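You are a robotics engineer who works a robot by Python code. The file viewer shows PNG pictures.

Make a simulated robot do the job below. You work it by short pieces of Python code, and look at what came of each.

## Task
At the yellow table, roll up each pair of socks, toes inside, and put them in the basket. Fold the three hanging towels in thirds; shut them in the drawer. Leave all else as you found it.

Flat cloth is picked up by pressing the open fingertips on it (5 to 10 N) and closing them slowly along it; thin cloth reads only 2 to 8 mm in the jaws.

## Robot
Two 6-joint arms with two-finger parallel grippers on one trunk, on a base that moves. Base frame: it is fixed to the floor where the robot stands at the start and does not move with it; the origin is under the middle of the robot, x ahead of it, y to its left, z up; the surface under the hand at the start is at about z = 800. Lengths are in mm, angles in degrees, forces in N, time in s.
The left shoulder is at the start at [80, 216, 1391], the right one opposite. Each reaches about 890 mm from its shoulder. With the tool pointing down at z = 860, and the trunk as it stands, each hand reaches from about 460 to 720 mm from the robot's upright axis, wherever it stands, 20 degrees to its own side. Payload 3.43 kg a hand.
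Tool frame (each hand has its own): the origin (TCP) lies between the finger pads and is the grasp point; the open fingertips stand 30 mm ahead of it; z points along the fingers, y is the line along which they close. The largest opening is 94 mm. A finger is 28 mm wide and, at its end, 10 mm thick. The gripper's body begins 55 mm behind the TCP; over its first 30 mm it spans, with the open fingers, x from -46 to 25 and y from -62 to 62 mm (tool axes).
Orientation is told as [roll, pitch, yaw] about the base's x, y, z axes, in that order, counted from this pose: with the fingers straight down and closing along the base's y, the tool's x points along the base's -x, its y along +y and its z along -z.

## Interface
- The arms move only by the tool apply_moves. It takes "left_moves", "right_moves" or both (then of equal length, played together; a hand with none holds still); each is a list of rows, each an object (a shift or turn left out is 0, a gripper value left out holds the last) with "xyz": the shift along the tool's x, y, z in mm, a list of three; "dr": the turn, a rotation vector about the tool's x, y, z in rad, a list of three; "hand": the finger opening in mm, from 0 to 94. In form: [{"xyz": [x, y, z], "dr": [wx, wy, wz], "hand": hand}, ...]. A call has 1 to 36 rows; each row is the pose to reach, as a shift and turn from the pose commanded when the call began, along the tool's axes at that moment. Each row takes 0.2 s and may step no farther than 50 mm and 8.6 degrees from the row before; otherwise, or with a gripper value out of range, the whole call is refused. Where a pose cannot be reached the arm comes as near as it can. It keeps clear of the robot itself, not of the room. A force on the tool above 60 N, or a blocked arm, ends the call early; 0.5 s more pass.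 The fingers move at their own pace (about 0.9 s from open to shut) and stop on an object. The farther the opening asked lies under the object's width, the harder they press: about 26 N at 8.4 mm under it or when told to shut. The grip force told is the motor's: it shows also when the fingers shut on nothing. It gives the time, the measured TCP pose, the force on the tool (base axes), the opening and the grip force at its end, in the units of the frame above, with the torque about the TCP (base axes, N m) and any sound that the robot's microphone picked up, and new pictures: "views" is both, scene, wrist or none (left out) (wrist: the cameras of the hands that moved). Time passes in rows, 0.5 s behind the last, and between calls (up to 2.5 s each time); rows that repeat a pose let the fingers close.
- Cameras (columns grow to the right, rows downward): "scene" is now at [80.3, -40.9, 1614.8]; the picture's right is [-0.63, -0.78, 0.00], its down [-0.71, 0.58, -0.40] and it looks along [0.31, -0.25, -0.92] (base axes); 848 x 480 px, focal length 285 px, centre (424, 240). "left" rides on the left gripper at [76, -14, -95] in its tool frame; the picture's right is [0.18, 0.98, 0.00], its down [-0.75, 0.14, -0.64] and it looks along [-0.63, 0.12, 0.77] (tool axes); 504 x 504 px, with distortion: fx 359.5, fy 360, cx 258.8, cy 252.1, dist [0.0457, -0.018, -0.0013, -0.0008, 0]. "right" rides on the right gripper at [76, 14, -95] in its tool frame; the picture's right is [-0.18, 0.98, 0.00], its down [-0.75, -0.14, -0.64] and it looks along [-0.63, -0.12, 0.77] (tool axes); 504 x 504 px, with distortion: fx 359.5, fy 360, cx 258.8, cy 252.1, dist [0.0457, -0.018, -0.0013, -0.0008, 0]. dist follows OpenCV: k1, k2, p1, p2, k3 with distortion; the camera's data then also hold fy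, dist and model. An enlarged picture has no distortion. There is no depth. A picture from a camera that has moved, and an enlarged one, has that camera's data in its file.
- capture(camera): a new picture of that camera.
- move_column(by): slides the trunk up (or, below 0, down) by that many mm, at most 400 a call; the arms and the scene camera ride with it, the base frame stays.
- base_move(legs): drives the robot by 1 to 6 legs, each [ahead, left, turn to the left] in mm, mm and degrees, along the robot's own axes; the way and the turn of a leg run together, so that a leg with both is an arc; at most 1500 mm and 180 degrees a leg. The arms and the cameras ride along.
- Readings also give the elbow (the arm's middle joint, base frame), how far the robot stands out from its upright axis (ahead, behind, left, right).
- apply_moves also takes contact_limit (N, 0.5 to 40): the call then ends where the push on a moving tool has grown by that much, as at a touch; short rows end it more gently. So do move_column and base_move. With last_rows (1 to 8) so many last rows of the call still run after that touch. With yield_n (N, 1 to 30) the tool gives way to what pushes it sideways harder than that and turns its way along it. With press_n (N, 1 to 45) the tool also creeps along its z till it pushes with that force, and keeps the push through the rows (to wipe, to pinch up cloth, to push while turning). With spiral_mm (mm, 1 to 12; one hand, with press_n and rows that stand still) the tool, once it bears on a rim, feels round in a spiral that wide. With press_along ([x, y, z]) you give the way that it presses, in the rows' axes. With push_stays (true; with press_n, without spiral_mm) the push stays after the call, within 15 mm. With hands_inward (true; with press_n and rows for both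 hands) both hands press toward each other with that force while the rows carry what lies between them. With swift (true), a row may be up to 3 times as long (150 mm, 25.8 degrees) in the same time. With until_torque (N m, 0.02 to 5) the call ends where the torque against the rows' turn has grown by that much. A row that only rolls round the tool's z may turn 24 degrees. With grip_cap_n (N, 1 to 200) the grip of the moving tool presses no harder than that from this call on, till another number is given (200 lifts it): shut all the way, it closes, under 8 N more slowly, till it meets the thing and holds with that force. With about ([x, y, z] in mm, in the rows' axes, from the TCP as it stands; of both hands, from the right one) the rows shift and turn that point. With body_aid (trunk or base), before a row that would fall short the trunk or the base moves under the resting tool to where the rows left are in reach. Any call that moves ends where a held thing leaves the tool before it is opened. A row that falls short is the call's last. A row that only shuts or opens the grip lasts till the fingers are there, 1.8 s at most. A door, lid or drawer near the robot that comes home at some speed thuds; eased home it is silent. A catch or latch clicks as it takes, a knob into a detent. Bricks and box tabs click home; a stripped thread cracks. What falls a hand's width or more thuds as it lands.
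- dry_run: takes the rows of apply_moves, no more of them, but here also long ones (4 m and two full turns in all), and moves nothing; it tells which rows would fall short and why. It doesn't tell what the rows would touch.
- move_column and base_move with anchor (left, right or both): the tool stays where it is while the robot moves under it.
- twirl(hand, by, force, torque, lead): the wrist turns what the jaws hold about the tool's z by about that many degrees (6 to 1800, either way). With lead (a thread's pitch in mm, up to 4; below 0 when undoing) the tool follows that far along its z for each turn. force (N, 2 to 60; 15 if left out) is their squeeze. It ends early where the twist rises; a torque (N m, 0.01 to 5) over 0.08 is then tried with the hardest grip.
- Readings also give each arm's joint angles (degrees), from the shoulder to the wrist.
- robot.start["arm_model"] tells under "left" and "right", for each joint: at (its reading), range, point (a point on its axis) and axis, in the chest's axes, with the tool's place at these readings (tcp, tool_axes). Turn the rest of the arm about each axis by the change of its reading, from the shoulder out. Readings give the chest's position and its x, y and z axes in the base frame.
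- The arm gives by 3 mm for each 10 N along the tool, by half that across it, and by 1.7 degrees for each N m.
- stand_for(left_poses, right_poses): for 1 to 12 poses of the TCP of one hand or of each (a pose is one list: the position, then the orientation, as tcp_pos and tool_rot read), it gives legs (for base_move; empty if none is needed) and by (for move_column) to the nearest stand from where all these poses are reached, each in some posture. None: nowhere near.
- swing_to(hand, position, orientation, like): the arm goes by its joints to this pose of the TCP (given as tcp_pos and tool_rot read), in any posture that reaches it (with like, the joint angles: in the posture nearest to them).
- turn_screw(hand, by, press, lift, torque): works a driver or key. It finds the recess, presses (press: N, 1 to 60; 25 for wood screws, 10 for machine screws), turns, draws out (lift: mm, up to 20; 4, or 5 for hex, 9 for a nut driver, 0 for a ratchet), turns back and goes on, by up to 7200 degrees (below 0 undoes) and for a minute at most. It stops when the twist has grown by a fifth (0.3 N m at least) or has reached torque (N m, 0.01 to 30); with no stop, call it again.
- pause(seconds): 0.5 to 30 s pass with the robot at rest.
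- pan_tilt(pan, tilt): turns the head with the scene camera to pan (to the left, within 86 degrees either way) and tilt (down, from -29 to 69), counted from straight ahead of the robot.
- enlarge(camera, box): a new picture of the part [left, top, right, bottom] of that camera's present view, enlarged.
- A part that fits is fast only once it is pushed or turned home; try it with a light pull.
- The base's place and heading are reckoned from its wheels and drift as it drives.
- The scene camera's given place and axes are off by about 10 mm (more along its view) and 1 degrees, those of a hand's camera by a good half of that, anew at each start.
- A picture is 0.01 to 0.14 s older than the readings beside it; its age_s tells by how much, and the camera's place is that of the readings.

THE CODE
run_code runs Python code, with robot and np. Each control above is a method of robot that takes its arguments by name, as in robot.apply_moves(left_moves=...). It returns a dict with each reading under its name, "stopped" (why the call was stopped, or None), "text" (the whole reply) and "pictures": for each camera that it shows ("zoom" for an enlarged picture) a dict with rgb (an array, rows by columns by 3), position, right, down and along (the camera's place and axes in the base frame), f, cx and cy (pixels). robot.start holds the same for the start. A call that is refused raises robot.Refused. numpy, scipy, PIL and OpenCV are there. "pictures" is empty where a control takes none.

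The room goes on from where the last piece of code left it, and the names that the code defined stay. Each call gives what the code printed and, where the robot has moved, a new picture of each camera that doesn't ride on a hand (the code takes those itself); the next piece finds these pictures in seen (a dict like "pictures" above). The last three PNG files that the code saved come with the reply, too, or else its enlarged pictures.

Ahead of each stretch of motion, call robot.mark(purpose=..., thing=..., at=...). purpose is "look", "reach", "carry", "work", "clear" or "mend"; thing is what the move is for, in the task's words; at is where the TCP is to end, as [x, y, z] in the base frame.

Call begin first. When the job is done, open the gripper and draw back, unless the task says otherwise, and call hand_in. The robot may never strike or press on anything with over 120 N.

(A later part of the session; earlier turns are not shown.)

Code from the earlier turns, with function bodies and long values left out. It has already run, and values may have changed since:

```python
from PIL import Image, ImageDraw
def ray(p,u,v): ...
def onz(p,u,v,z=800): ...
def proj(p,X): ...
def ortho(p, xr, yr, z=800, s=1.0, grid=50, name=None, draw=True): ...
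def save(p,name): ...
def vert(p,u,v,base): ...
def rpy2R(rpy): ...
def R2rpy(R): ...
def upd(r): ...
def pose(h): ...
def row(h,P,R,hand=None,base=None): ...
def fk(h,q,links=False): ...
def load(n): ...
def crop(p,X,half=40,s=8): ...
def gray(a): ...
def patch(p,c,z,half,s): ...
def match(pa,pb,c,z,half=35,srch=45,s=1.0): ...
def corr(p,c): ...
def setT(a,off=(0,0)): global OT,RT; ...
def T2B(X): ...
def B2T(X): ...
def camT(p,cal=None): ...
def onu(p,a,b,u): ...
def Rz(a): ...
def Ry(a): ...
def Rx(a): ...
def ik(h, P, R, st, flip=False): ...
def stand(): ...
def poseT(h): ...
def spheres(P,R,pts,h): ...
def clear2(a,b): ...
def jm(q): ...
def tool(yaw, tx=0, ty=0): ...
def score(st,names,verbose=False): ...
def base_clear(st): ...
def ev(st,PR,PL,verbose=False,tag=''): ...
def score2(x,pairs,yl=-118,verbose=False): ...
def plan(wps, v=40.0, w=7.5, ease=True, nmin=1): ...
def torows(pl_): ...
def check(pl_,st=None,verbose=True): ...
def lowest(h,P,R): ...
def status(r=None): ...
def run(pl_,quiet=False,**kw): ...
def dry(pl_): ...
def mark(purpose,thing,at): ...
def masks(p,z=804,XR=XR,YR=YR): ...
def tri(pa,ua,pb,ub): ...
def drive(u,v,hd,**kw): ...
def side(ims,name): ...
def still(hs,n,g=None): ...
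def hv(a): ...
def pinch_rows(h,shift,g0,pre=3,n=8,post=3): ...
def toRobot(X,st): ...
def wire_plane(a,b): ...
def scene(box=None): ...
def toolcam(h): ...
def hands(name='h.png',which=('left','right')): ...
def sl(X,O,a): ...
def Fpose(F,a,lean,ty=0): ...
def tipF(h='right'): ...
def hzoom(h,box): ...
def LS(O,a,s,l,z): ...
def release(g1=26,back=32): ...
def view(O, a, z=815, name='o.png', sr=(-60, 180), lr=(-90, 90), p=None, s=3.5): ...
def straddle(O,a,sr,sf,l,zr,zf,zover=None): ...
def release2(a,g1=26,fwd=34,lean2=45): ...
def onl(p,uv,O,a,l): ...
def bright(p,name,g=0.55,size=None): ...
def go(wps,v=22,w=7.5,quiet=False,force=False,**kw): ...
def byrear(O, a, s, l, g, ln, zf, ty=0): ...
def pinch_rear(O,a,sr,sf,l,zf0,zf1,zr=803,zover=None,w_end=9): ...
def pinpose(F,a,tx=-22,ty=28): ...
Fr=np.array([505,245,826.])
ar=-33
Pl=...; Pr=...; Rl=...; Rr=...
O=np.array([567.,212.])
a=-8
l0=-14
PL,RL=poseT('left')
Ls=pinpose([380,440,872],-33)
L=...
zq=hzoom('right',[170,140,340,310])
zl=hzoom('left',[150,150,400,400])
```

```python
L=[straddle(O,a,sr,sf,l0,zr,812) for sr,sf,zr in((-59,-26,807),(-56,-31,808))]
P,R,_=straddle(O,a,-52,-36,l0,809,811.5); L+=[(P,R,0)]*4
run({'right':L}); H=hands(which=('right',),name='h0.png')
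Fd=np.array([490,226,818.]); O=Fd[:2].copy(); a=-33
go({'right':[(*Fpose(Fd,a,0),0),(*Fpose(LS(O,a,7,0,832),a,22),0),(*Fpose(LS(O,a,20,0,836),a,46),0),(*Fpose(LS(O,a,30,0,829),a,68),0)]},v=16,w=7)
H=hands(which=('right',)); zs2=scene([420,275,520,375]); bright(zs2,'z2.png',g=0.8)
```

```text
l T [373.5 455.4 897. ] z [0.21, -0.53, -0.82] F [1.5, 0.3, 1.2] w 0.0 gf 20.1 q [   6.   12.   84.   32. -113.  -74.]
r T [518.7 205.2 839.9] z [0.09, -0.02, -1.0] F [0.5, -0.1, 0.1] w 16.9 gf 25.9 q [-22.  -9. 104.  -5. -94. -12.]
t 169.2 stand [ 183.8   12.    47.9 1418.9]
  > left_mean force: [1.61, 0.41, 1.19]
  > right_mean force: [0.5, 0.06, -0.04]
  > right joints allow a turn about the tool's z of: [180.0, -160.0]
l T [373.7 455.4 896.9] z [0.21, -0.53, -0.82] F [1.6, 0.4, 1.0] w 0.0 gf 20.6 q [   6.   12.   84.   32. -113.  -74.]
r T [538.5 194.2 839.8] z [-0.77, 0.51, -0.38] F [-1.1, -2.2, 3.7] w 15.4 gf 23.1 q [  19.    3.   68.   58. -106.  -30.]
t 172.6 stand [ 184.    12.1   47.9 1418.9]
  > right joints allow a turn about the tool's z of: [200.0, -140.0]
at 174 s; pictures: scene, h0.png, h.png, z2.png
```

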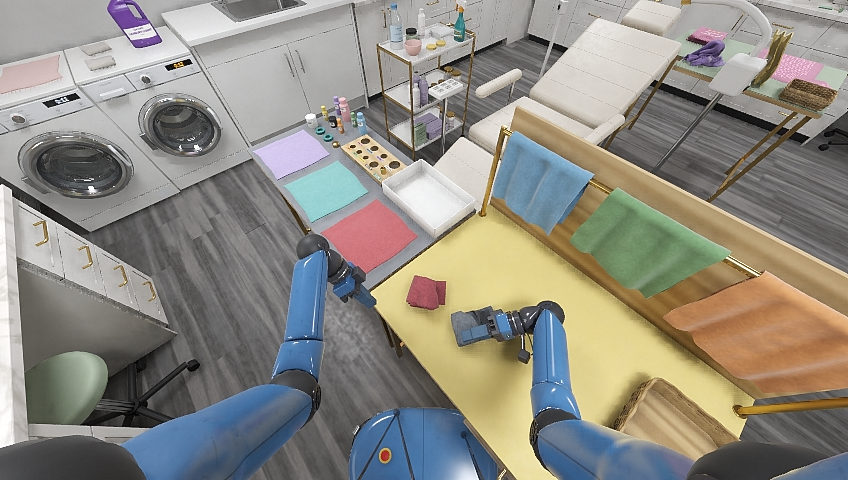

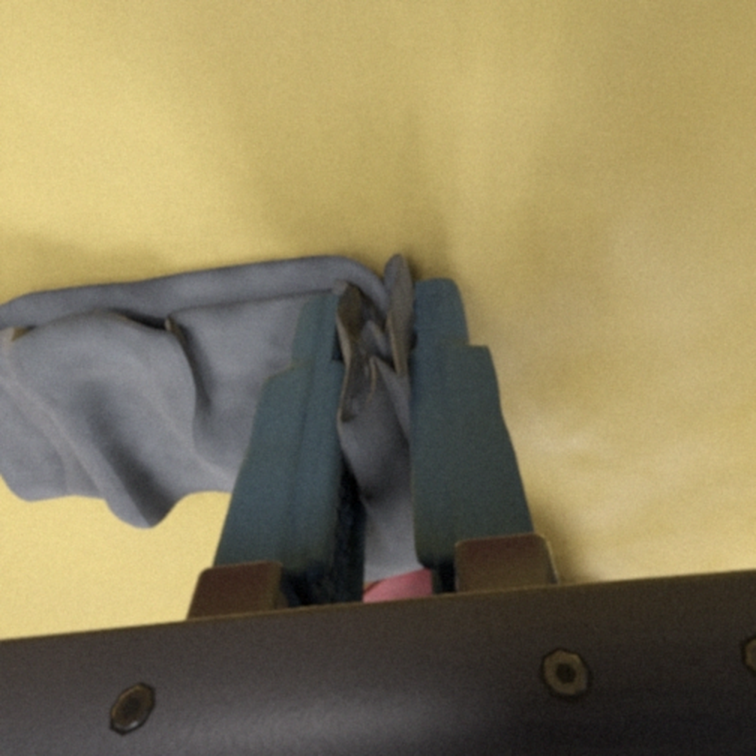

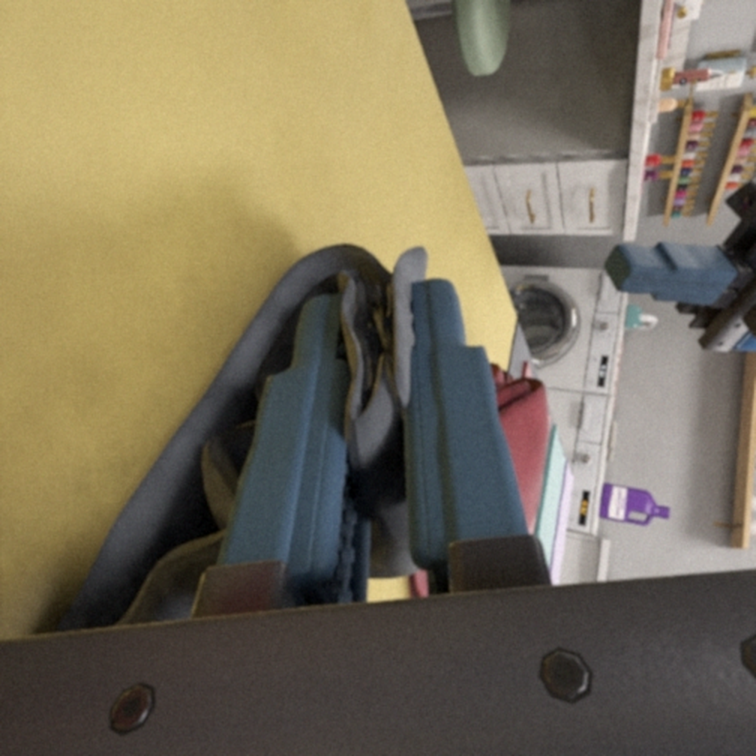

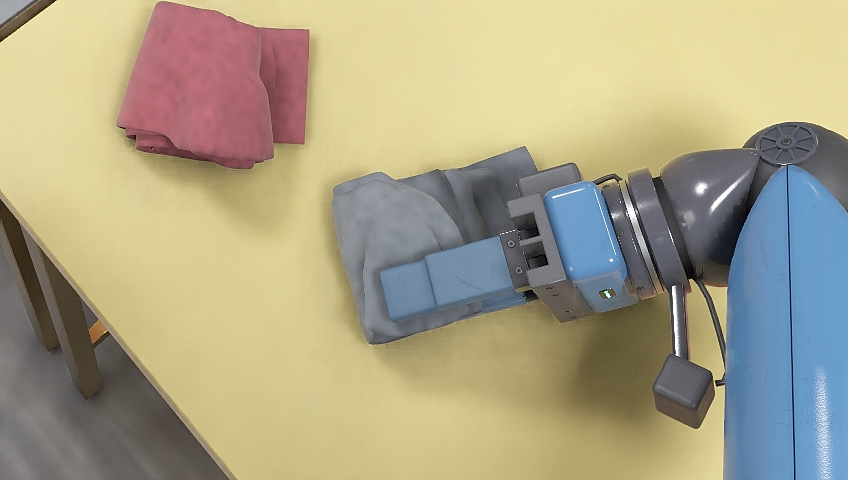

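```python
Fr=tipF(); print(Fr)
side([view(Fr,a,z=835,sr=(-60,140),lr=(-50,110),p=zs2,name=None,s=4),view(Fr,a,z=808,sr=(-60,140),lr=(-50,110),p=zs2,name=None,s=4)],'o.png')
H=hands(which=('left',))
```

```text
[515.3 209.5 828.5]
at 174 s; pictures: o.png, h.png
```

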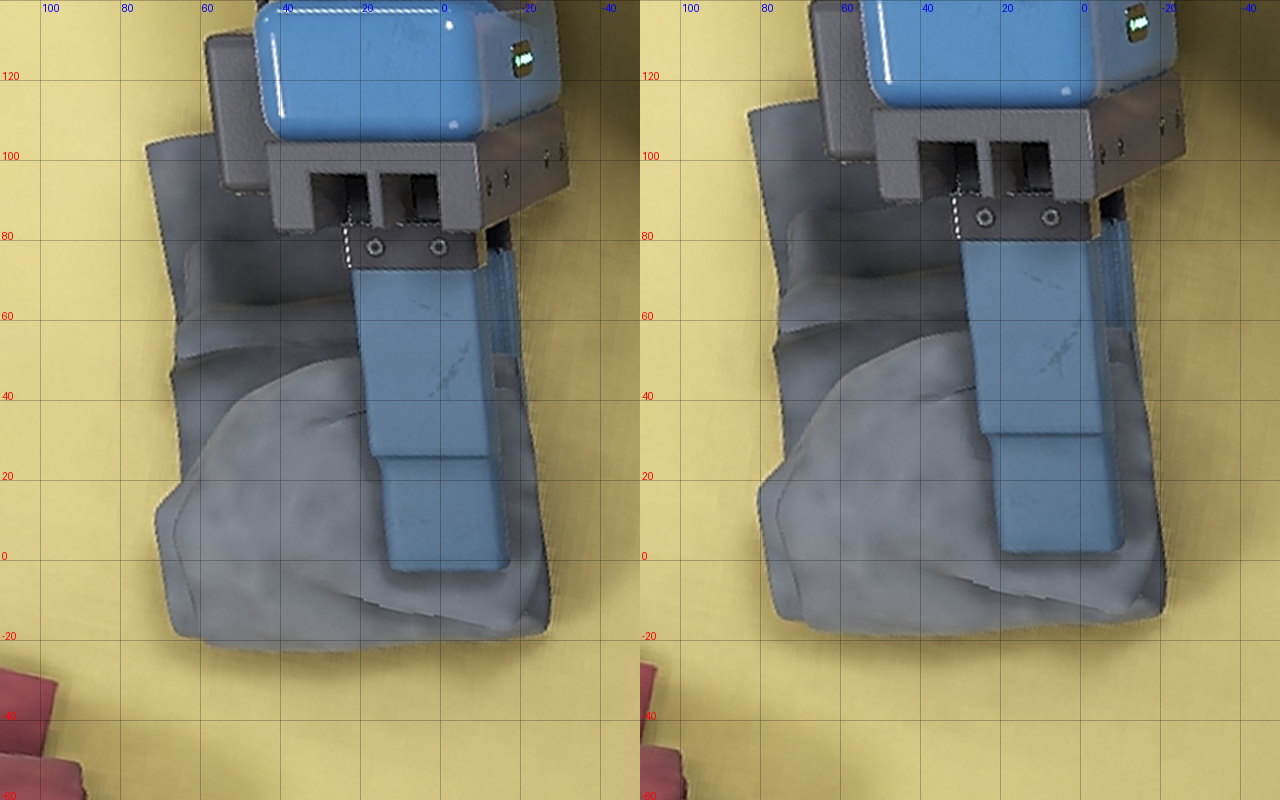

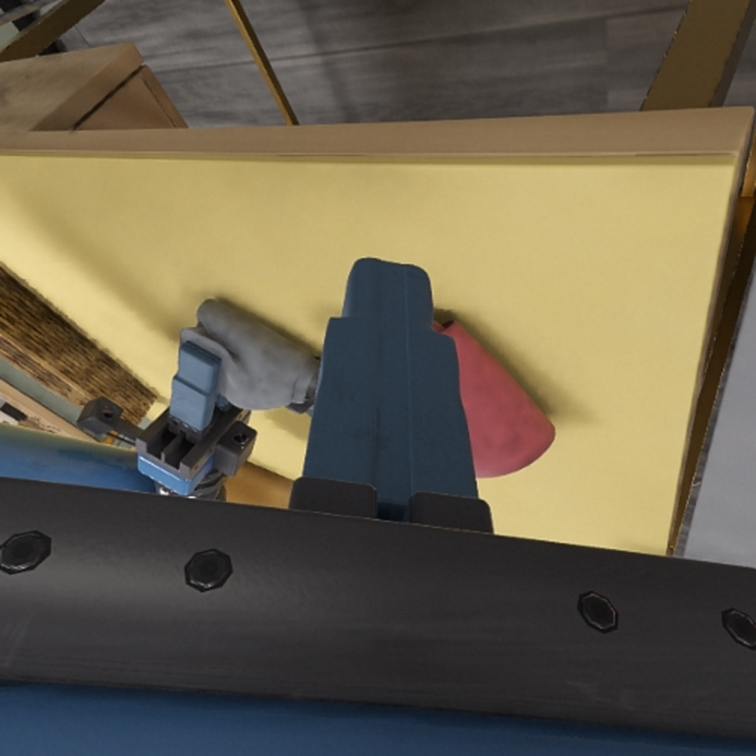

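```python
Fp=LS(Fr,a,12,45,828)
mark('work','grey socks',Fp+[0,0,25])
Pp,Rp=pinpose(Fp,a)
go({'left':[(*pinpose(LS(Fr,a,-25,85,876),a),0),(*pinpose(LS(Fr,a,2,50,856),a),0),(Pp,Rp,0)]},v=28)
H=hands(); zs2=scene([420,275,520,375]); bright(zs2,'z2.png',g=0.8)
```

```text
l T [544.  257.8 854.7] z [0.22, -0.54, -0.82] F [1.8, 0.5, 4.4] w 0.0 gf 20.7 q [-28.  16.  70.  35. -86. -50.]
r T [538.5 194.1 839. ] z [-0.77, 0.51, -0.38] F [-0.5, -3.6, 1.8] w 15.5 gf 24.0 q [  19.    3.   67.   58. -106.  -30.]
t 176.7 stand [ 183.9   12.2   47.9 1418.9]
  > left joints allow a turn about the tool's z of: [120.0, -220.0]
at 179 s; pictures: scene, h.png, z2.png
```

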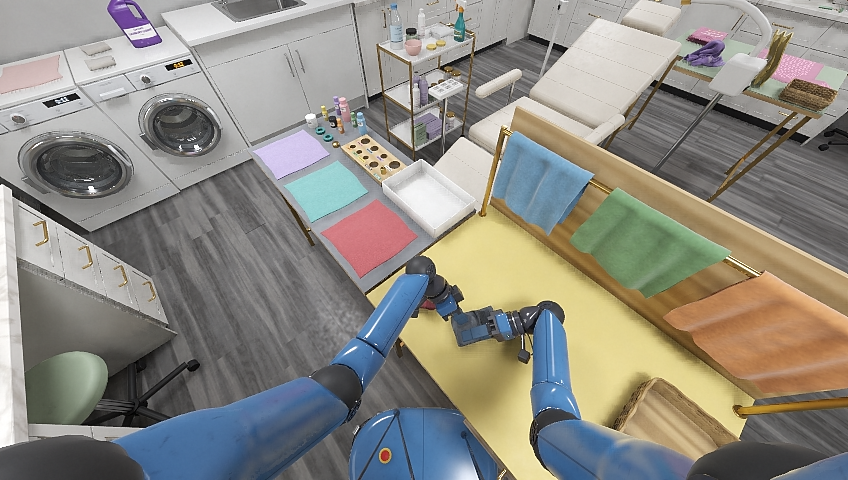

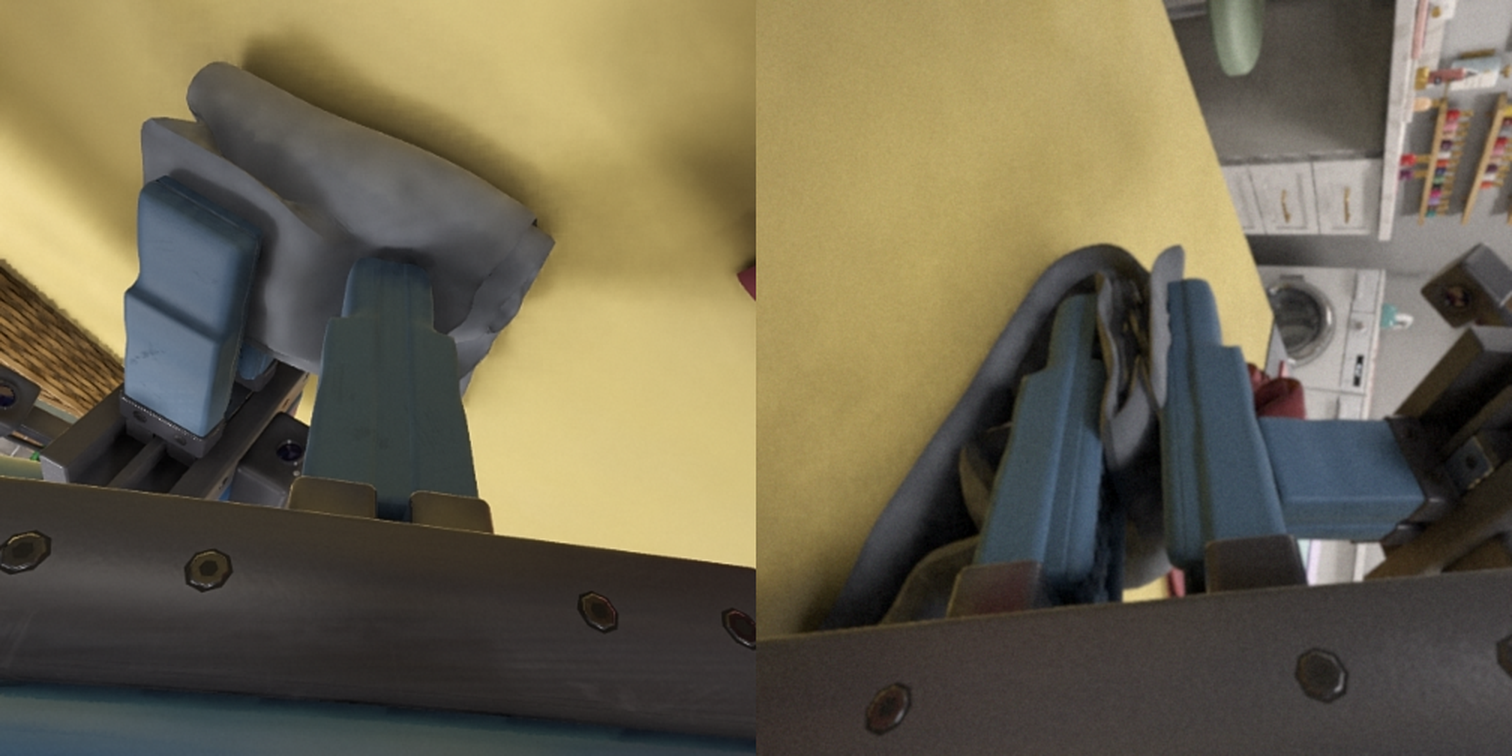

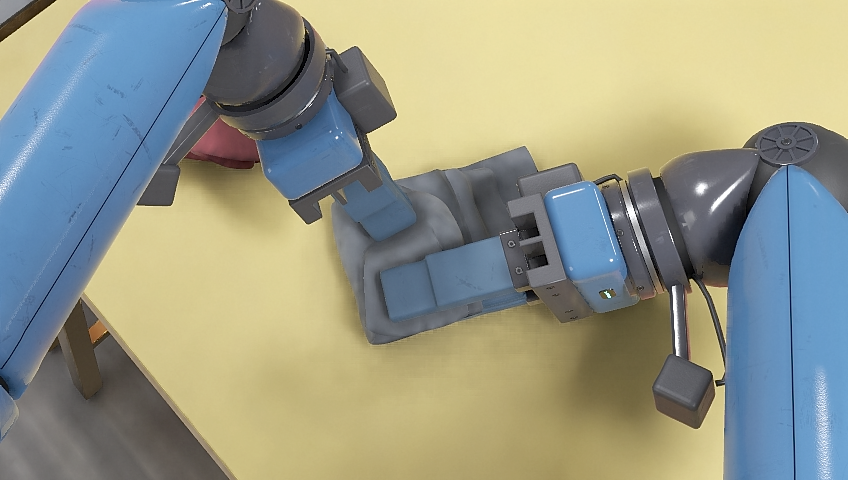

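```python
P,R=poseT('right'); y=R[:,1]
run({'right':[(P+y*4,R,24),(P+y*9,R,33),(P+y*9,R,33)]},quiet=True)
F=tipF()
go({'right':[(*Fpose(LS(F,a,10,-44,F[2]+1),a,62),33),(*Fpose(LS(F,a,22,-58,F[2]+26),a,40,4),50)]},v=20,w=8.3,quiet=True)
H=hands(name='h0.png')
PL,RL=poseT('left')
go({'left':[(PL+[-6,14,32],RL,0),(*pinpose(LS(Fr,a,-95,125,880),a),0)],'right':[(*Fpose(LS(F,a,22,-45,872),a,22,8),70),(*Fpose(LS(F,a,15,5,874),a,0,12),88)]},v=26,w=8.3)
H=hands(); view(Fr,a,z=825,sr=(-70,150),lr=(-60,120))
```

```text
l T [497.7 382.9 904.5] z [0.21, -0.54, -0.82] F [1.3, 0.2, 1.1] w 0.0 gf 20.1 q [ -12.   18.   76.   35. -102.  -59.]
r T [523.7 202.  903.3] z [0.11, 0.17, -0.98] F [-0.5, 0.6, 0.6] w 87.1 gf 0.0 q [-19. -14. 119.  -2. -93.   9.]
t 184.4 stand [ 183.8   12.2   47.9 1418.9]
  > left joints allow a turn about the tool's z of: [110.0, -230.0]
  > right joints allow a turn about the tool's z of: [160.0, -180.0]
at 184 s; pictures: scene, h0.png, h.png, o.png
```

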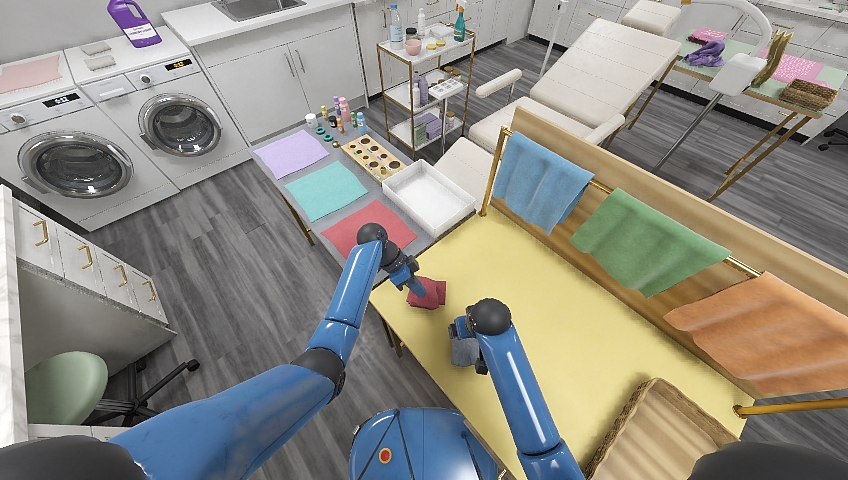

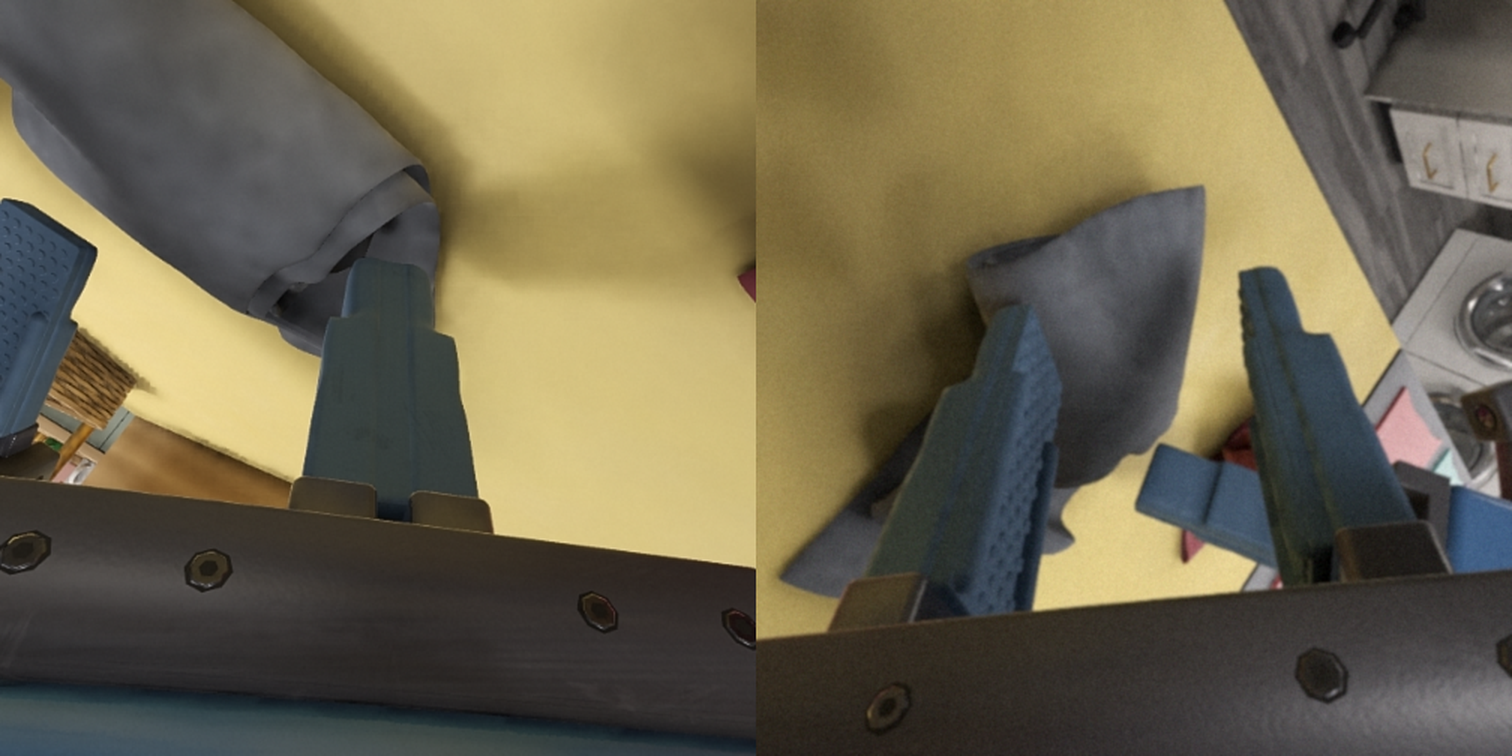

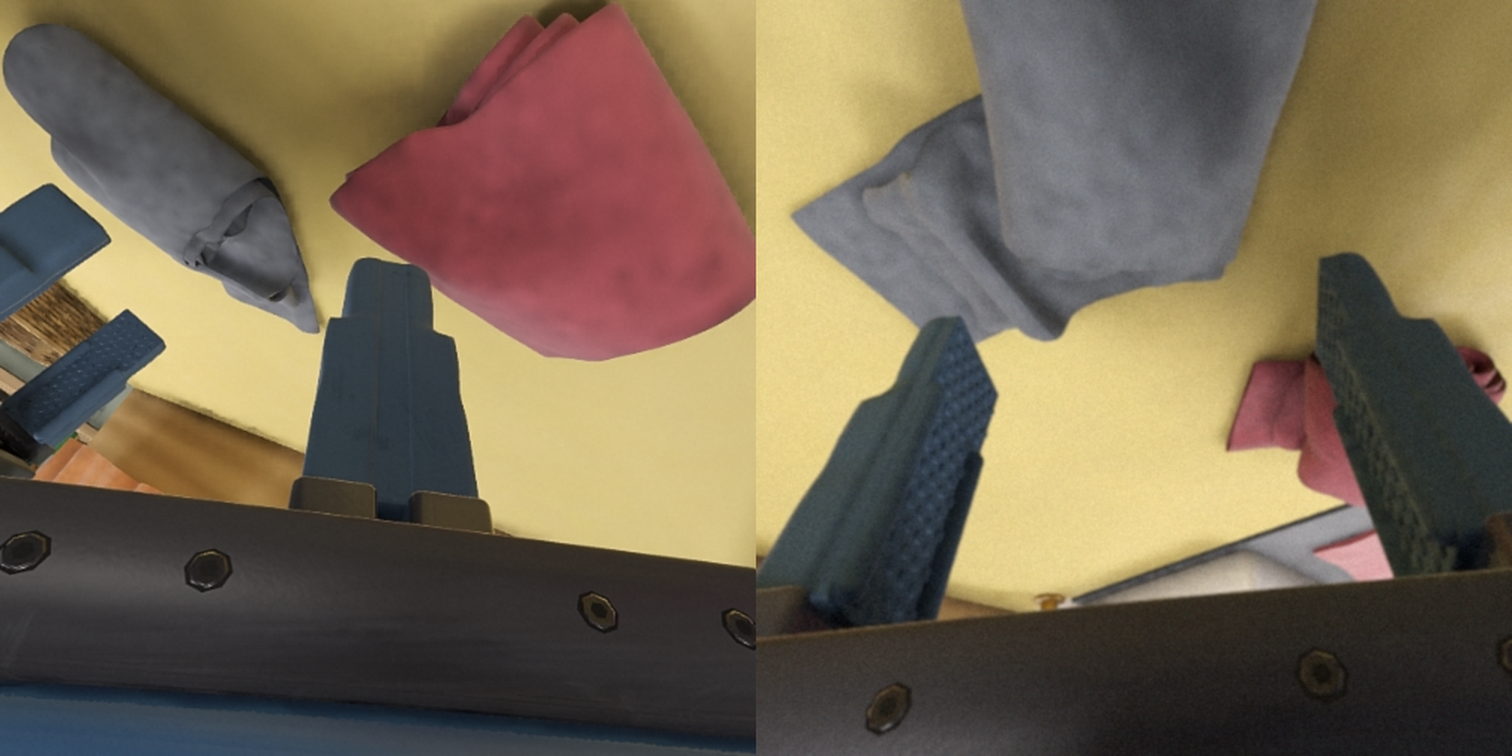

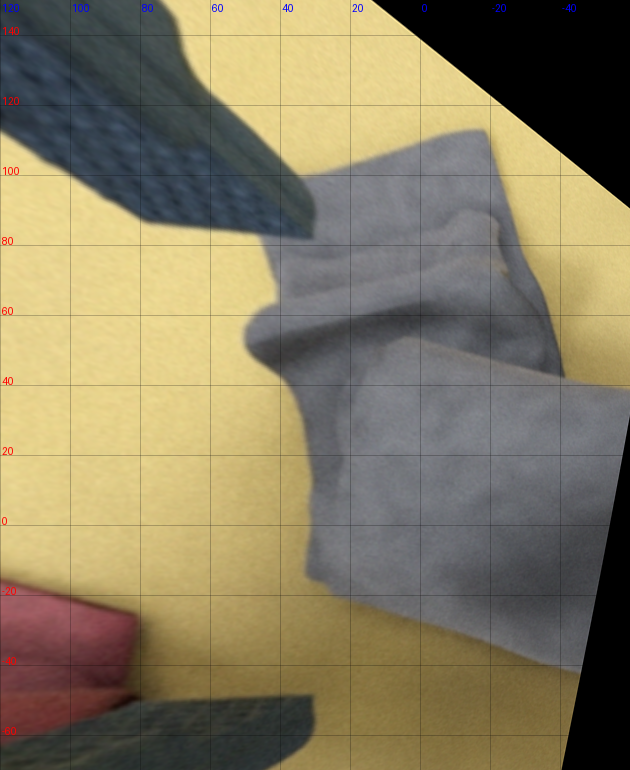

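```python
zl=hzoom('left',[0,0,250,250]); bright(zl,'z2.png',g=0.8,size=(900,900))
O=LS(Fr,a,5,-24,0)[:2]; a=-46
go({'right':[(*Fpose(LS(O,a,0,-20,874),a,0,14),92)]},v=24)
H=hands(which=('right',)); view(O,a,z=825,sr=(-80,140),lr=(-90,110))
```

```text
l T [497.8 382.4 904.5] z [0.21, -0.54, -0.82] F [-0.2, -0.2, 0.9] w 0.0 gf 20.7 q [ -12.   18.   76.   35. -102.  -59.]
r T [487.2 167.2 902.9] z [0.17, 0.17, -0.97] F [1.1, 0.7, 0.4] w 92.1 gf 0.2 q [-27. -23. 125.  -7. -90.  30.]
t 185.7 stand [ 183.8   12.1   47.9 1418.9]
  > right joints allow a turn about the tool's z of: [140.0, -200.0]
at 186 s; pictures: scene, z2.png, h.png, o.png
```

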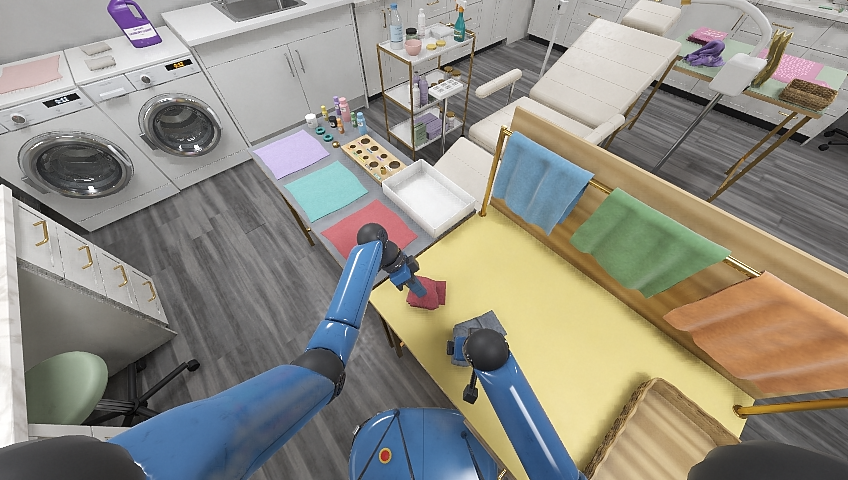

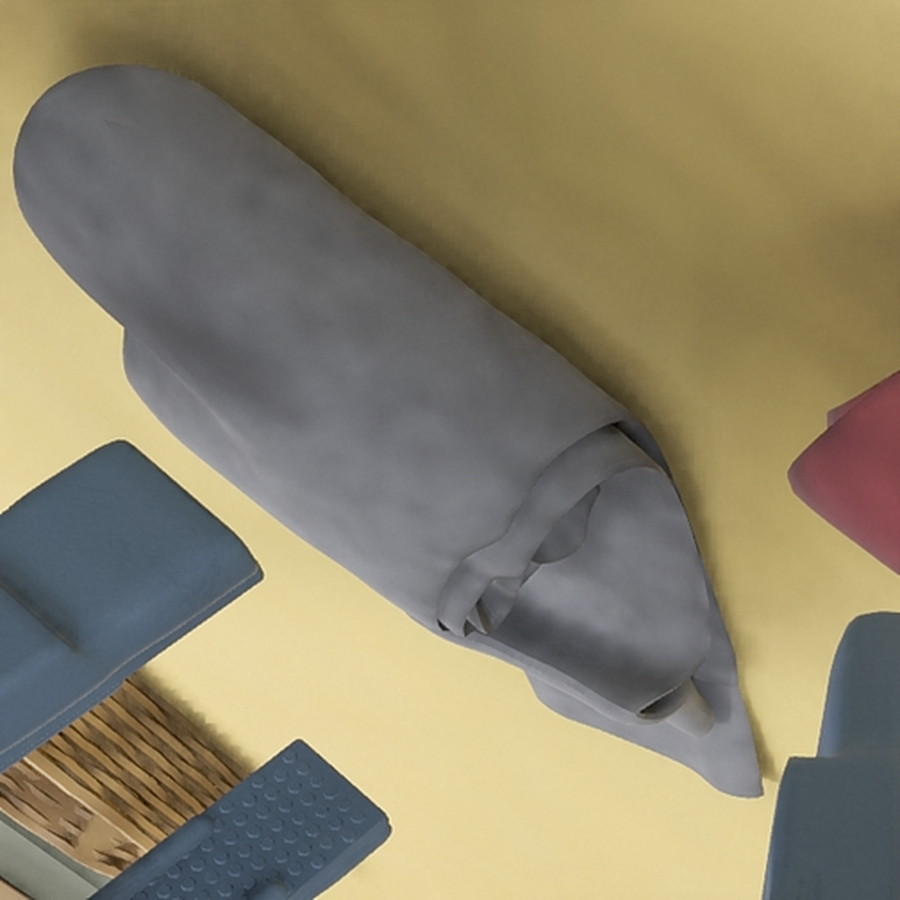

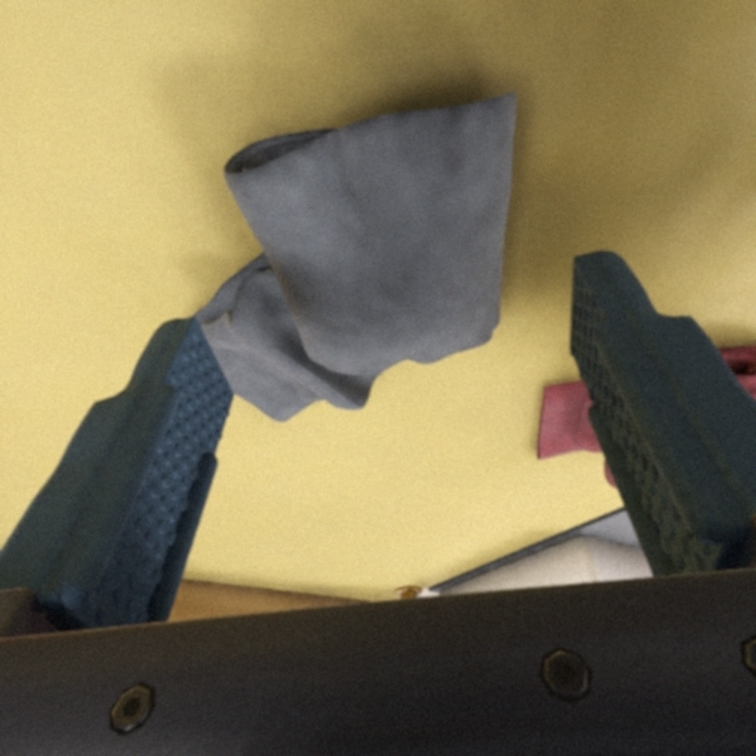

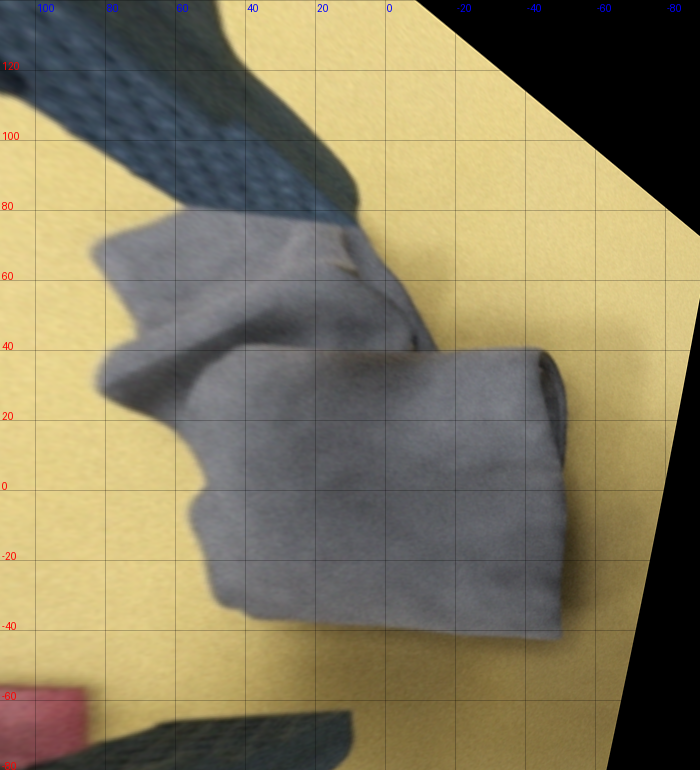

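```python
H=hands('h.png')
p=scene()
```

```text
at 186 s; pictures: h.png
```

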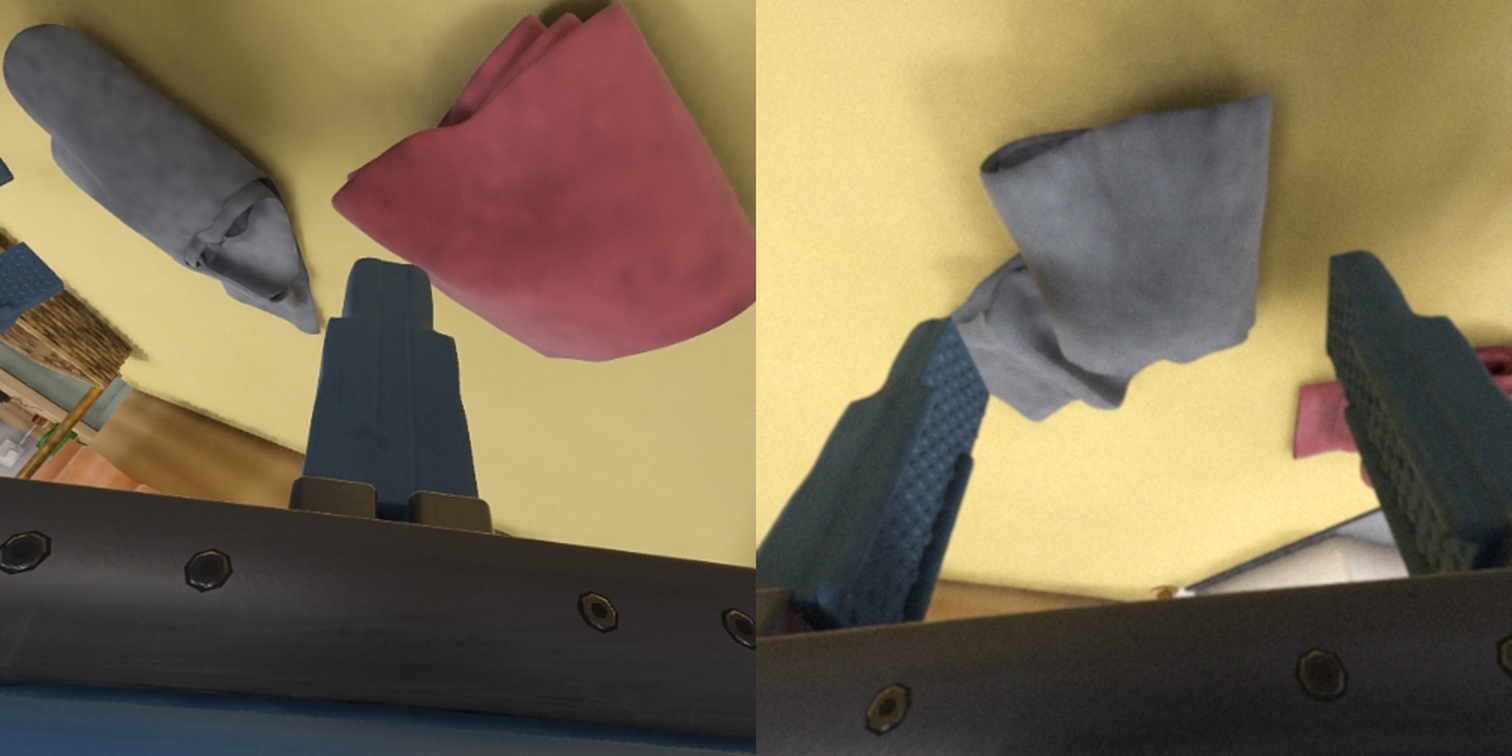

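```python
status()
side([view(O,a,z=803,name=None,sr=(-70,130),lr=(-80,110)),view(O,a,z=828,name=None,sr=(-70,130),lr=(-80,110))],'o.png')
Image.fromarray(p['rgb']).resize((1696,960),Image.LANCZOS).save('s.png')
z=hzoom('left',[0,0,240,240]); bright(z,'z.png',0.7)
```

```text
l T [497.8 382.4 904.5] z [0.21, -0.54, -0.82] F [-0.2, -0.2, 0.9] w 0.0 gf 20.7 q [ -12.   18.   76.   35. -102.  -59.]
r T [487.2 167.2 902.9] z [0.17, 0.17, -0.97] F [1.1, 0.7, 0.4] w 92.1 gf 0.2 q [-27. -23. 125.  -7. -90.  30.]
t 185.7 stand [ 183.8   12.1   47.9 1418.9]
at 186 s; pictures: o.png, s.png, z.png
```

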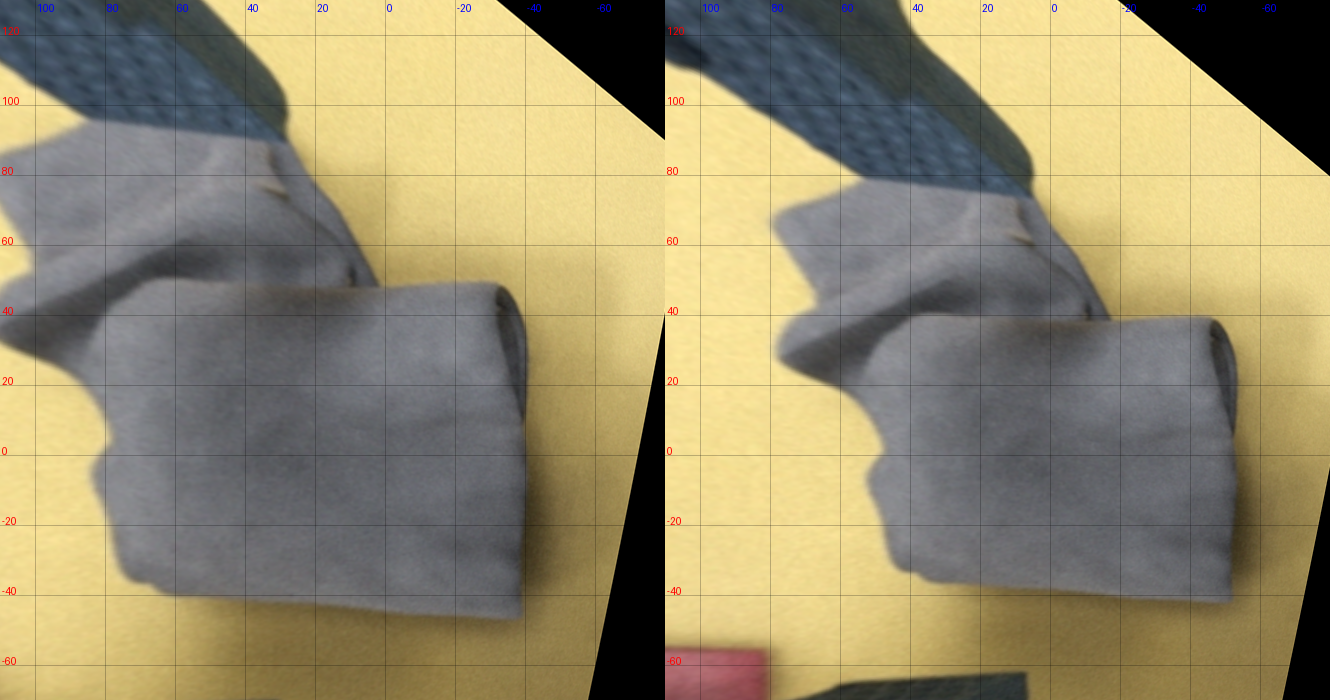

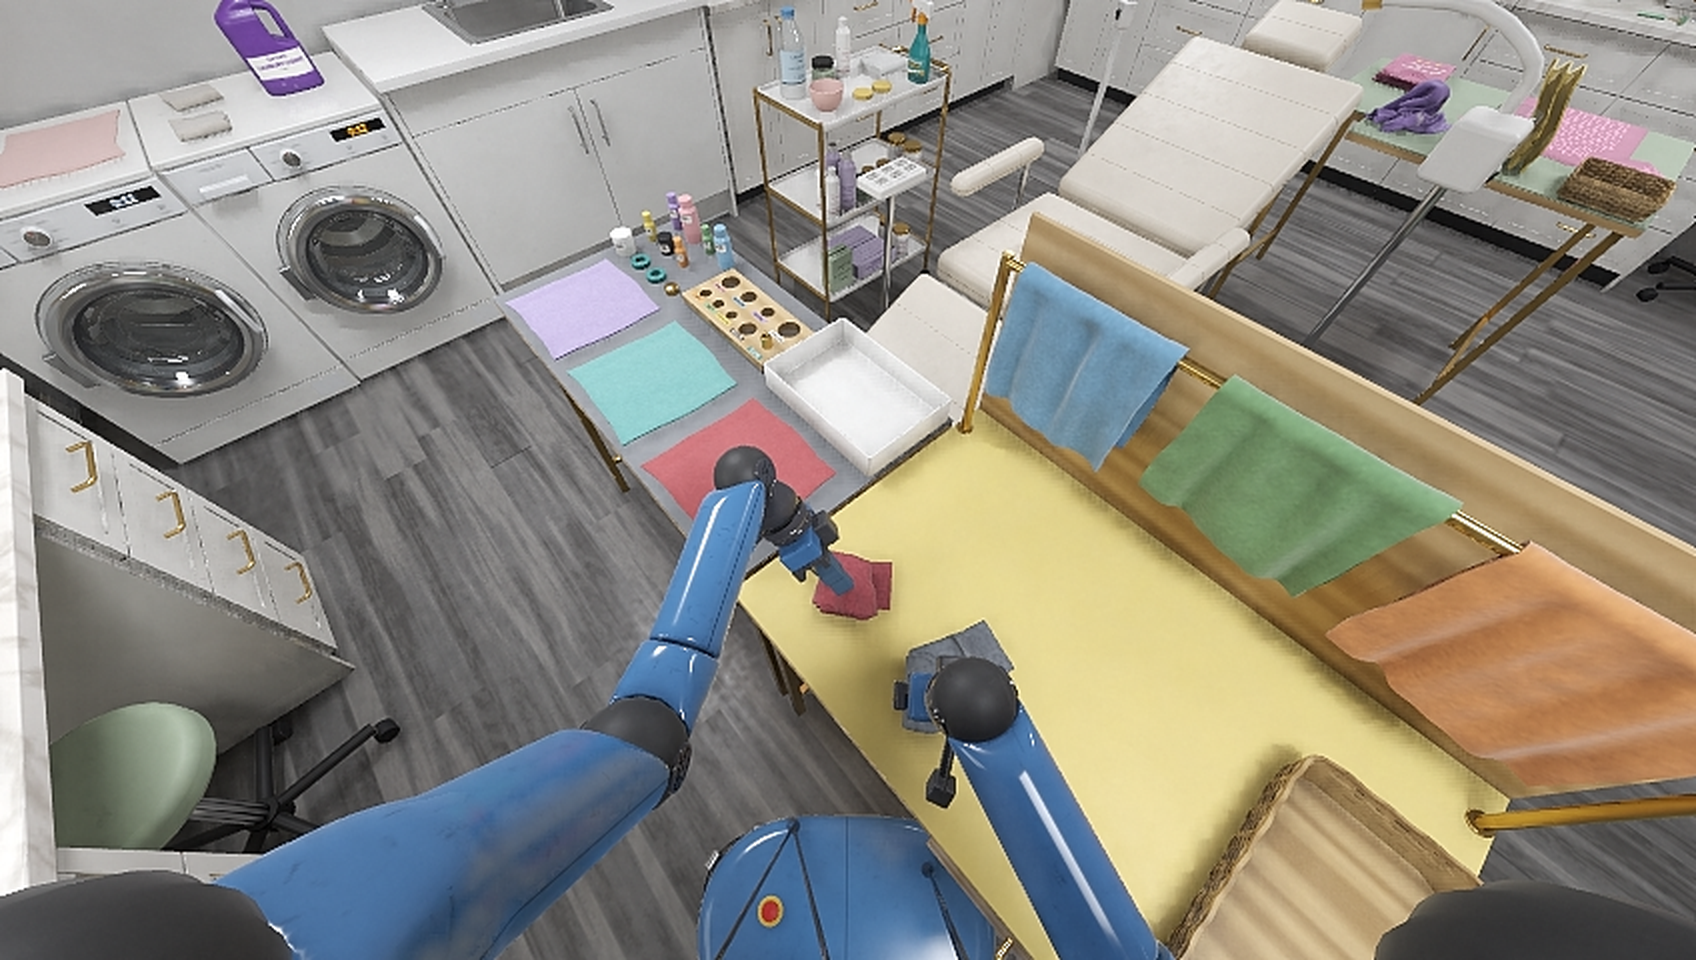

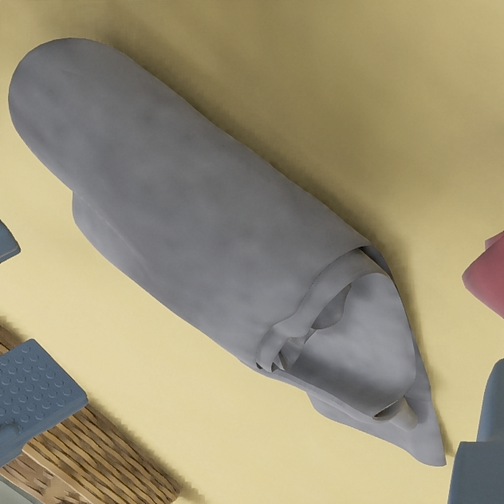

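```python
mark('work','grey socks',LS(O,a,-15,2,838))
wp=[straddle(O,a,-56,-8,2,803,816,848),straddle(O,a,-54,-8,2,803,816)]
print([ik('right',P,R,stand())[0].round(0) for P,R,g in wp])
F0=LS(O,a,-14,2,808)
fl=[(3,0,836,3,3,0),(17,6,855,10,18,0),(44,19,862,22,34,4),(76,34,852,34,45,7),(100,45,833,41,48,7)]
print([ik('right',*Fpose(LS(F0,a,s,l,z),a+hd,ln,ty),stand())[0].round(0) for s,l,z,hd,ln,ty in fl])
pinch_rear(O,a,-54,-8,2,816,813.5,zover=848)
H=hands(which=('right',))
```

```text
[array([ -33.,   -5.,  105.,  -11., -108.,   34.]), array([ -33.,   -5.,   98.,  -11., -102.,   36.])]
[array([-19., -11., 111.,   3., -98.,  20.]), array([  -4.,  -12.,  112.,   18., -101.,    1.]), array([  12.,   -6.,  103.,   33., -109.,  -22.]), array([  20.,    4.,   85.,   38., -116.,  -38.]), array([  21.,   11.,   70.,   34., -118.,  -49.])]
l T [497.4 382.3 904.6] z [0.21, -0.54, -0.82] F [0.5, 0.7, 1.3] w 0.0 gf 20.4 q [ -12.   18.   76.   35. -102.  -59.]
r T [489.2 207.4 836.8] z [0.31, -0.32, -0.89] F [-1.4, 3.2, 5.8] w 7.6 gf 12.0 q [ -37.   -1.   91.  -20. -107.   38.]
t 189.3 stand [ 183.2   12.1   47.9 1418.9]
  > left_mean force: [0.52, 0.73, 1.32]
  > right_mean force: [-1.31, 3.22, 5.73]
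  > right joints allow a turn about the tool's z of: [130.0, -210.0]
at 190 s; pictures: scene, h.png
```

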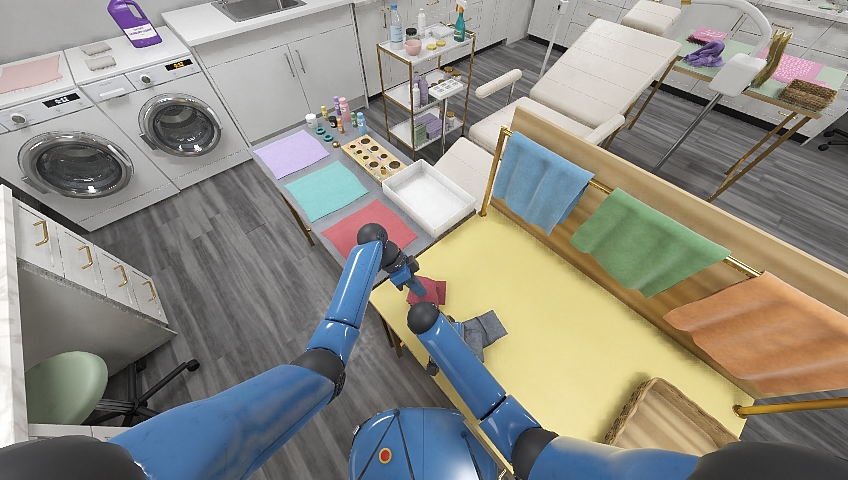

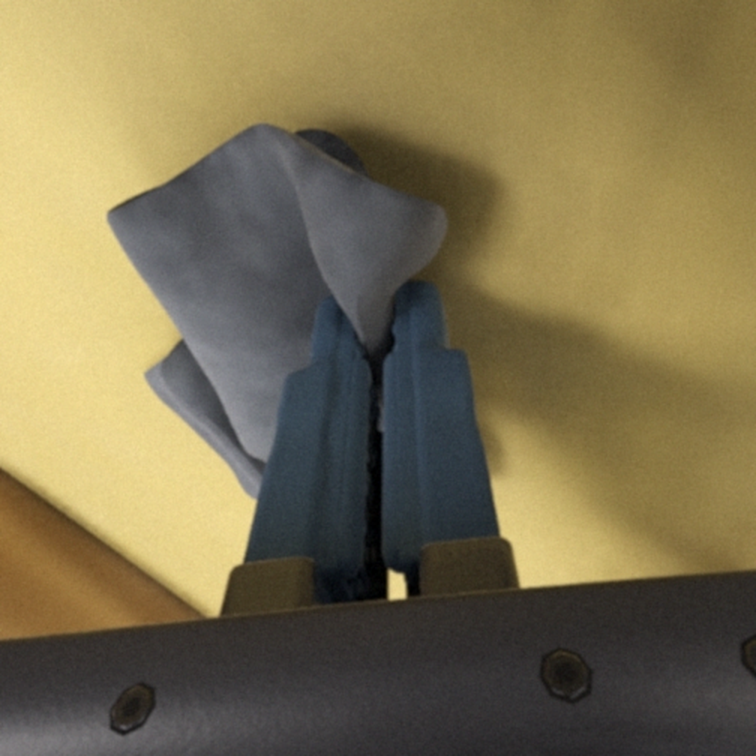

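```python
F0=tipF(); print(sl(F0,O,a),F0)
fl=[(3,0,834,3,3,0),(17,6,854,10,18,3),(44,19,861,22,34,8),(76,34,852,34,45,13),(100,45,834,41,48,14)]
print([ik('right',*Fpose(LS(F0,a,s,l,z),a+hd,ln,ty),stand())[0].round(0) for s,l,z,hd,ln,ty in fl])
mark('work','grey socks',Fpose(LS(F0,a,100,45,834),a+41,48,14)[0])
go({'right':[(*Fpose(LS(F0,a,s,l,z),a+hd,ln,ty),0) for s,l,z,hd,ln,ty in fl]},v=15)
H=hands(); zs2=scene([435,275,535,375]); bright(zs2,'z2.png',g=0.7)
```

```text
[-14.   2.] [498.4 197.7 810. ]
[array([-19., -11., 110.,   3., -98.,  20.]), array([ -3., -14., 114.,  18., -97.,   0.]), array([  14.,   -8.,  105.,   34., -105.,  -23.]), array([  23.,    1.,   88.,   41., -113.,  -39.]), array([  24.,    9.,   74.,   38., -115.,  -49.])]
l T [497.8 382.3 904.5] z [0.21, -0.54, -0.82] F [0.6, 1.1, 1.1] w 0.0 gf 20.7 q [ -12.   18.   76.   35. -102.  -59.]
r T [622.3 147.4 852. ] z [-0.7, 0.3, -0.65] F [-0.1, -0.3, 2.9] w 6.9 gf 9.9 q [  24.    9.   73.   38. -115.  -50.]
t 192.9 stand [ 183.9   12.1   47.9 1418.9]
  > right joints allow a turn about the tool's z of: [220.0, -120.0]
at 193 s; pictures: scene, h.png, z2.png
```

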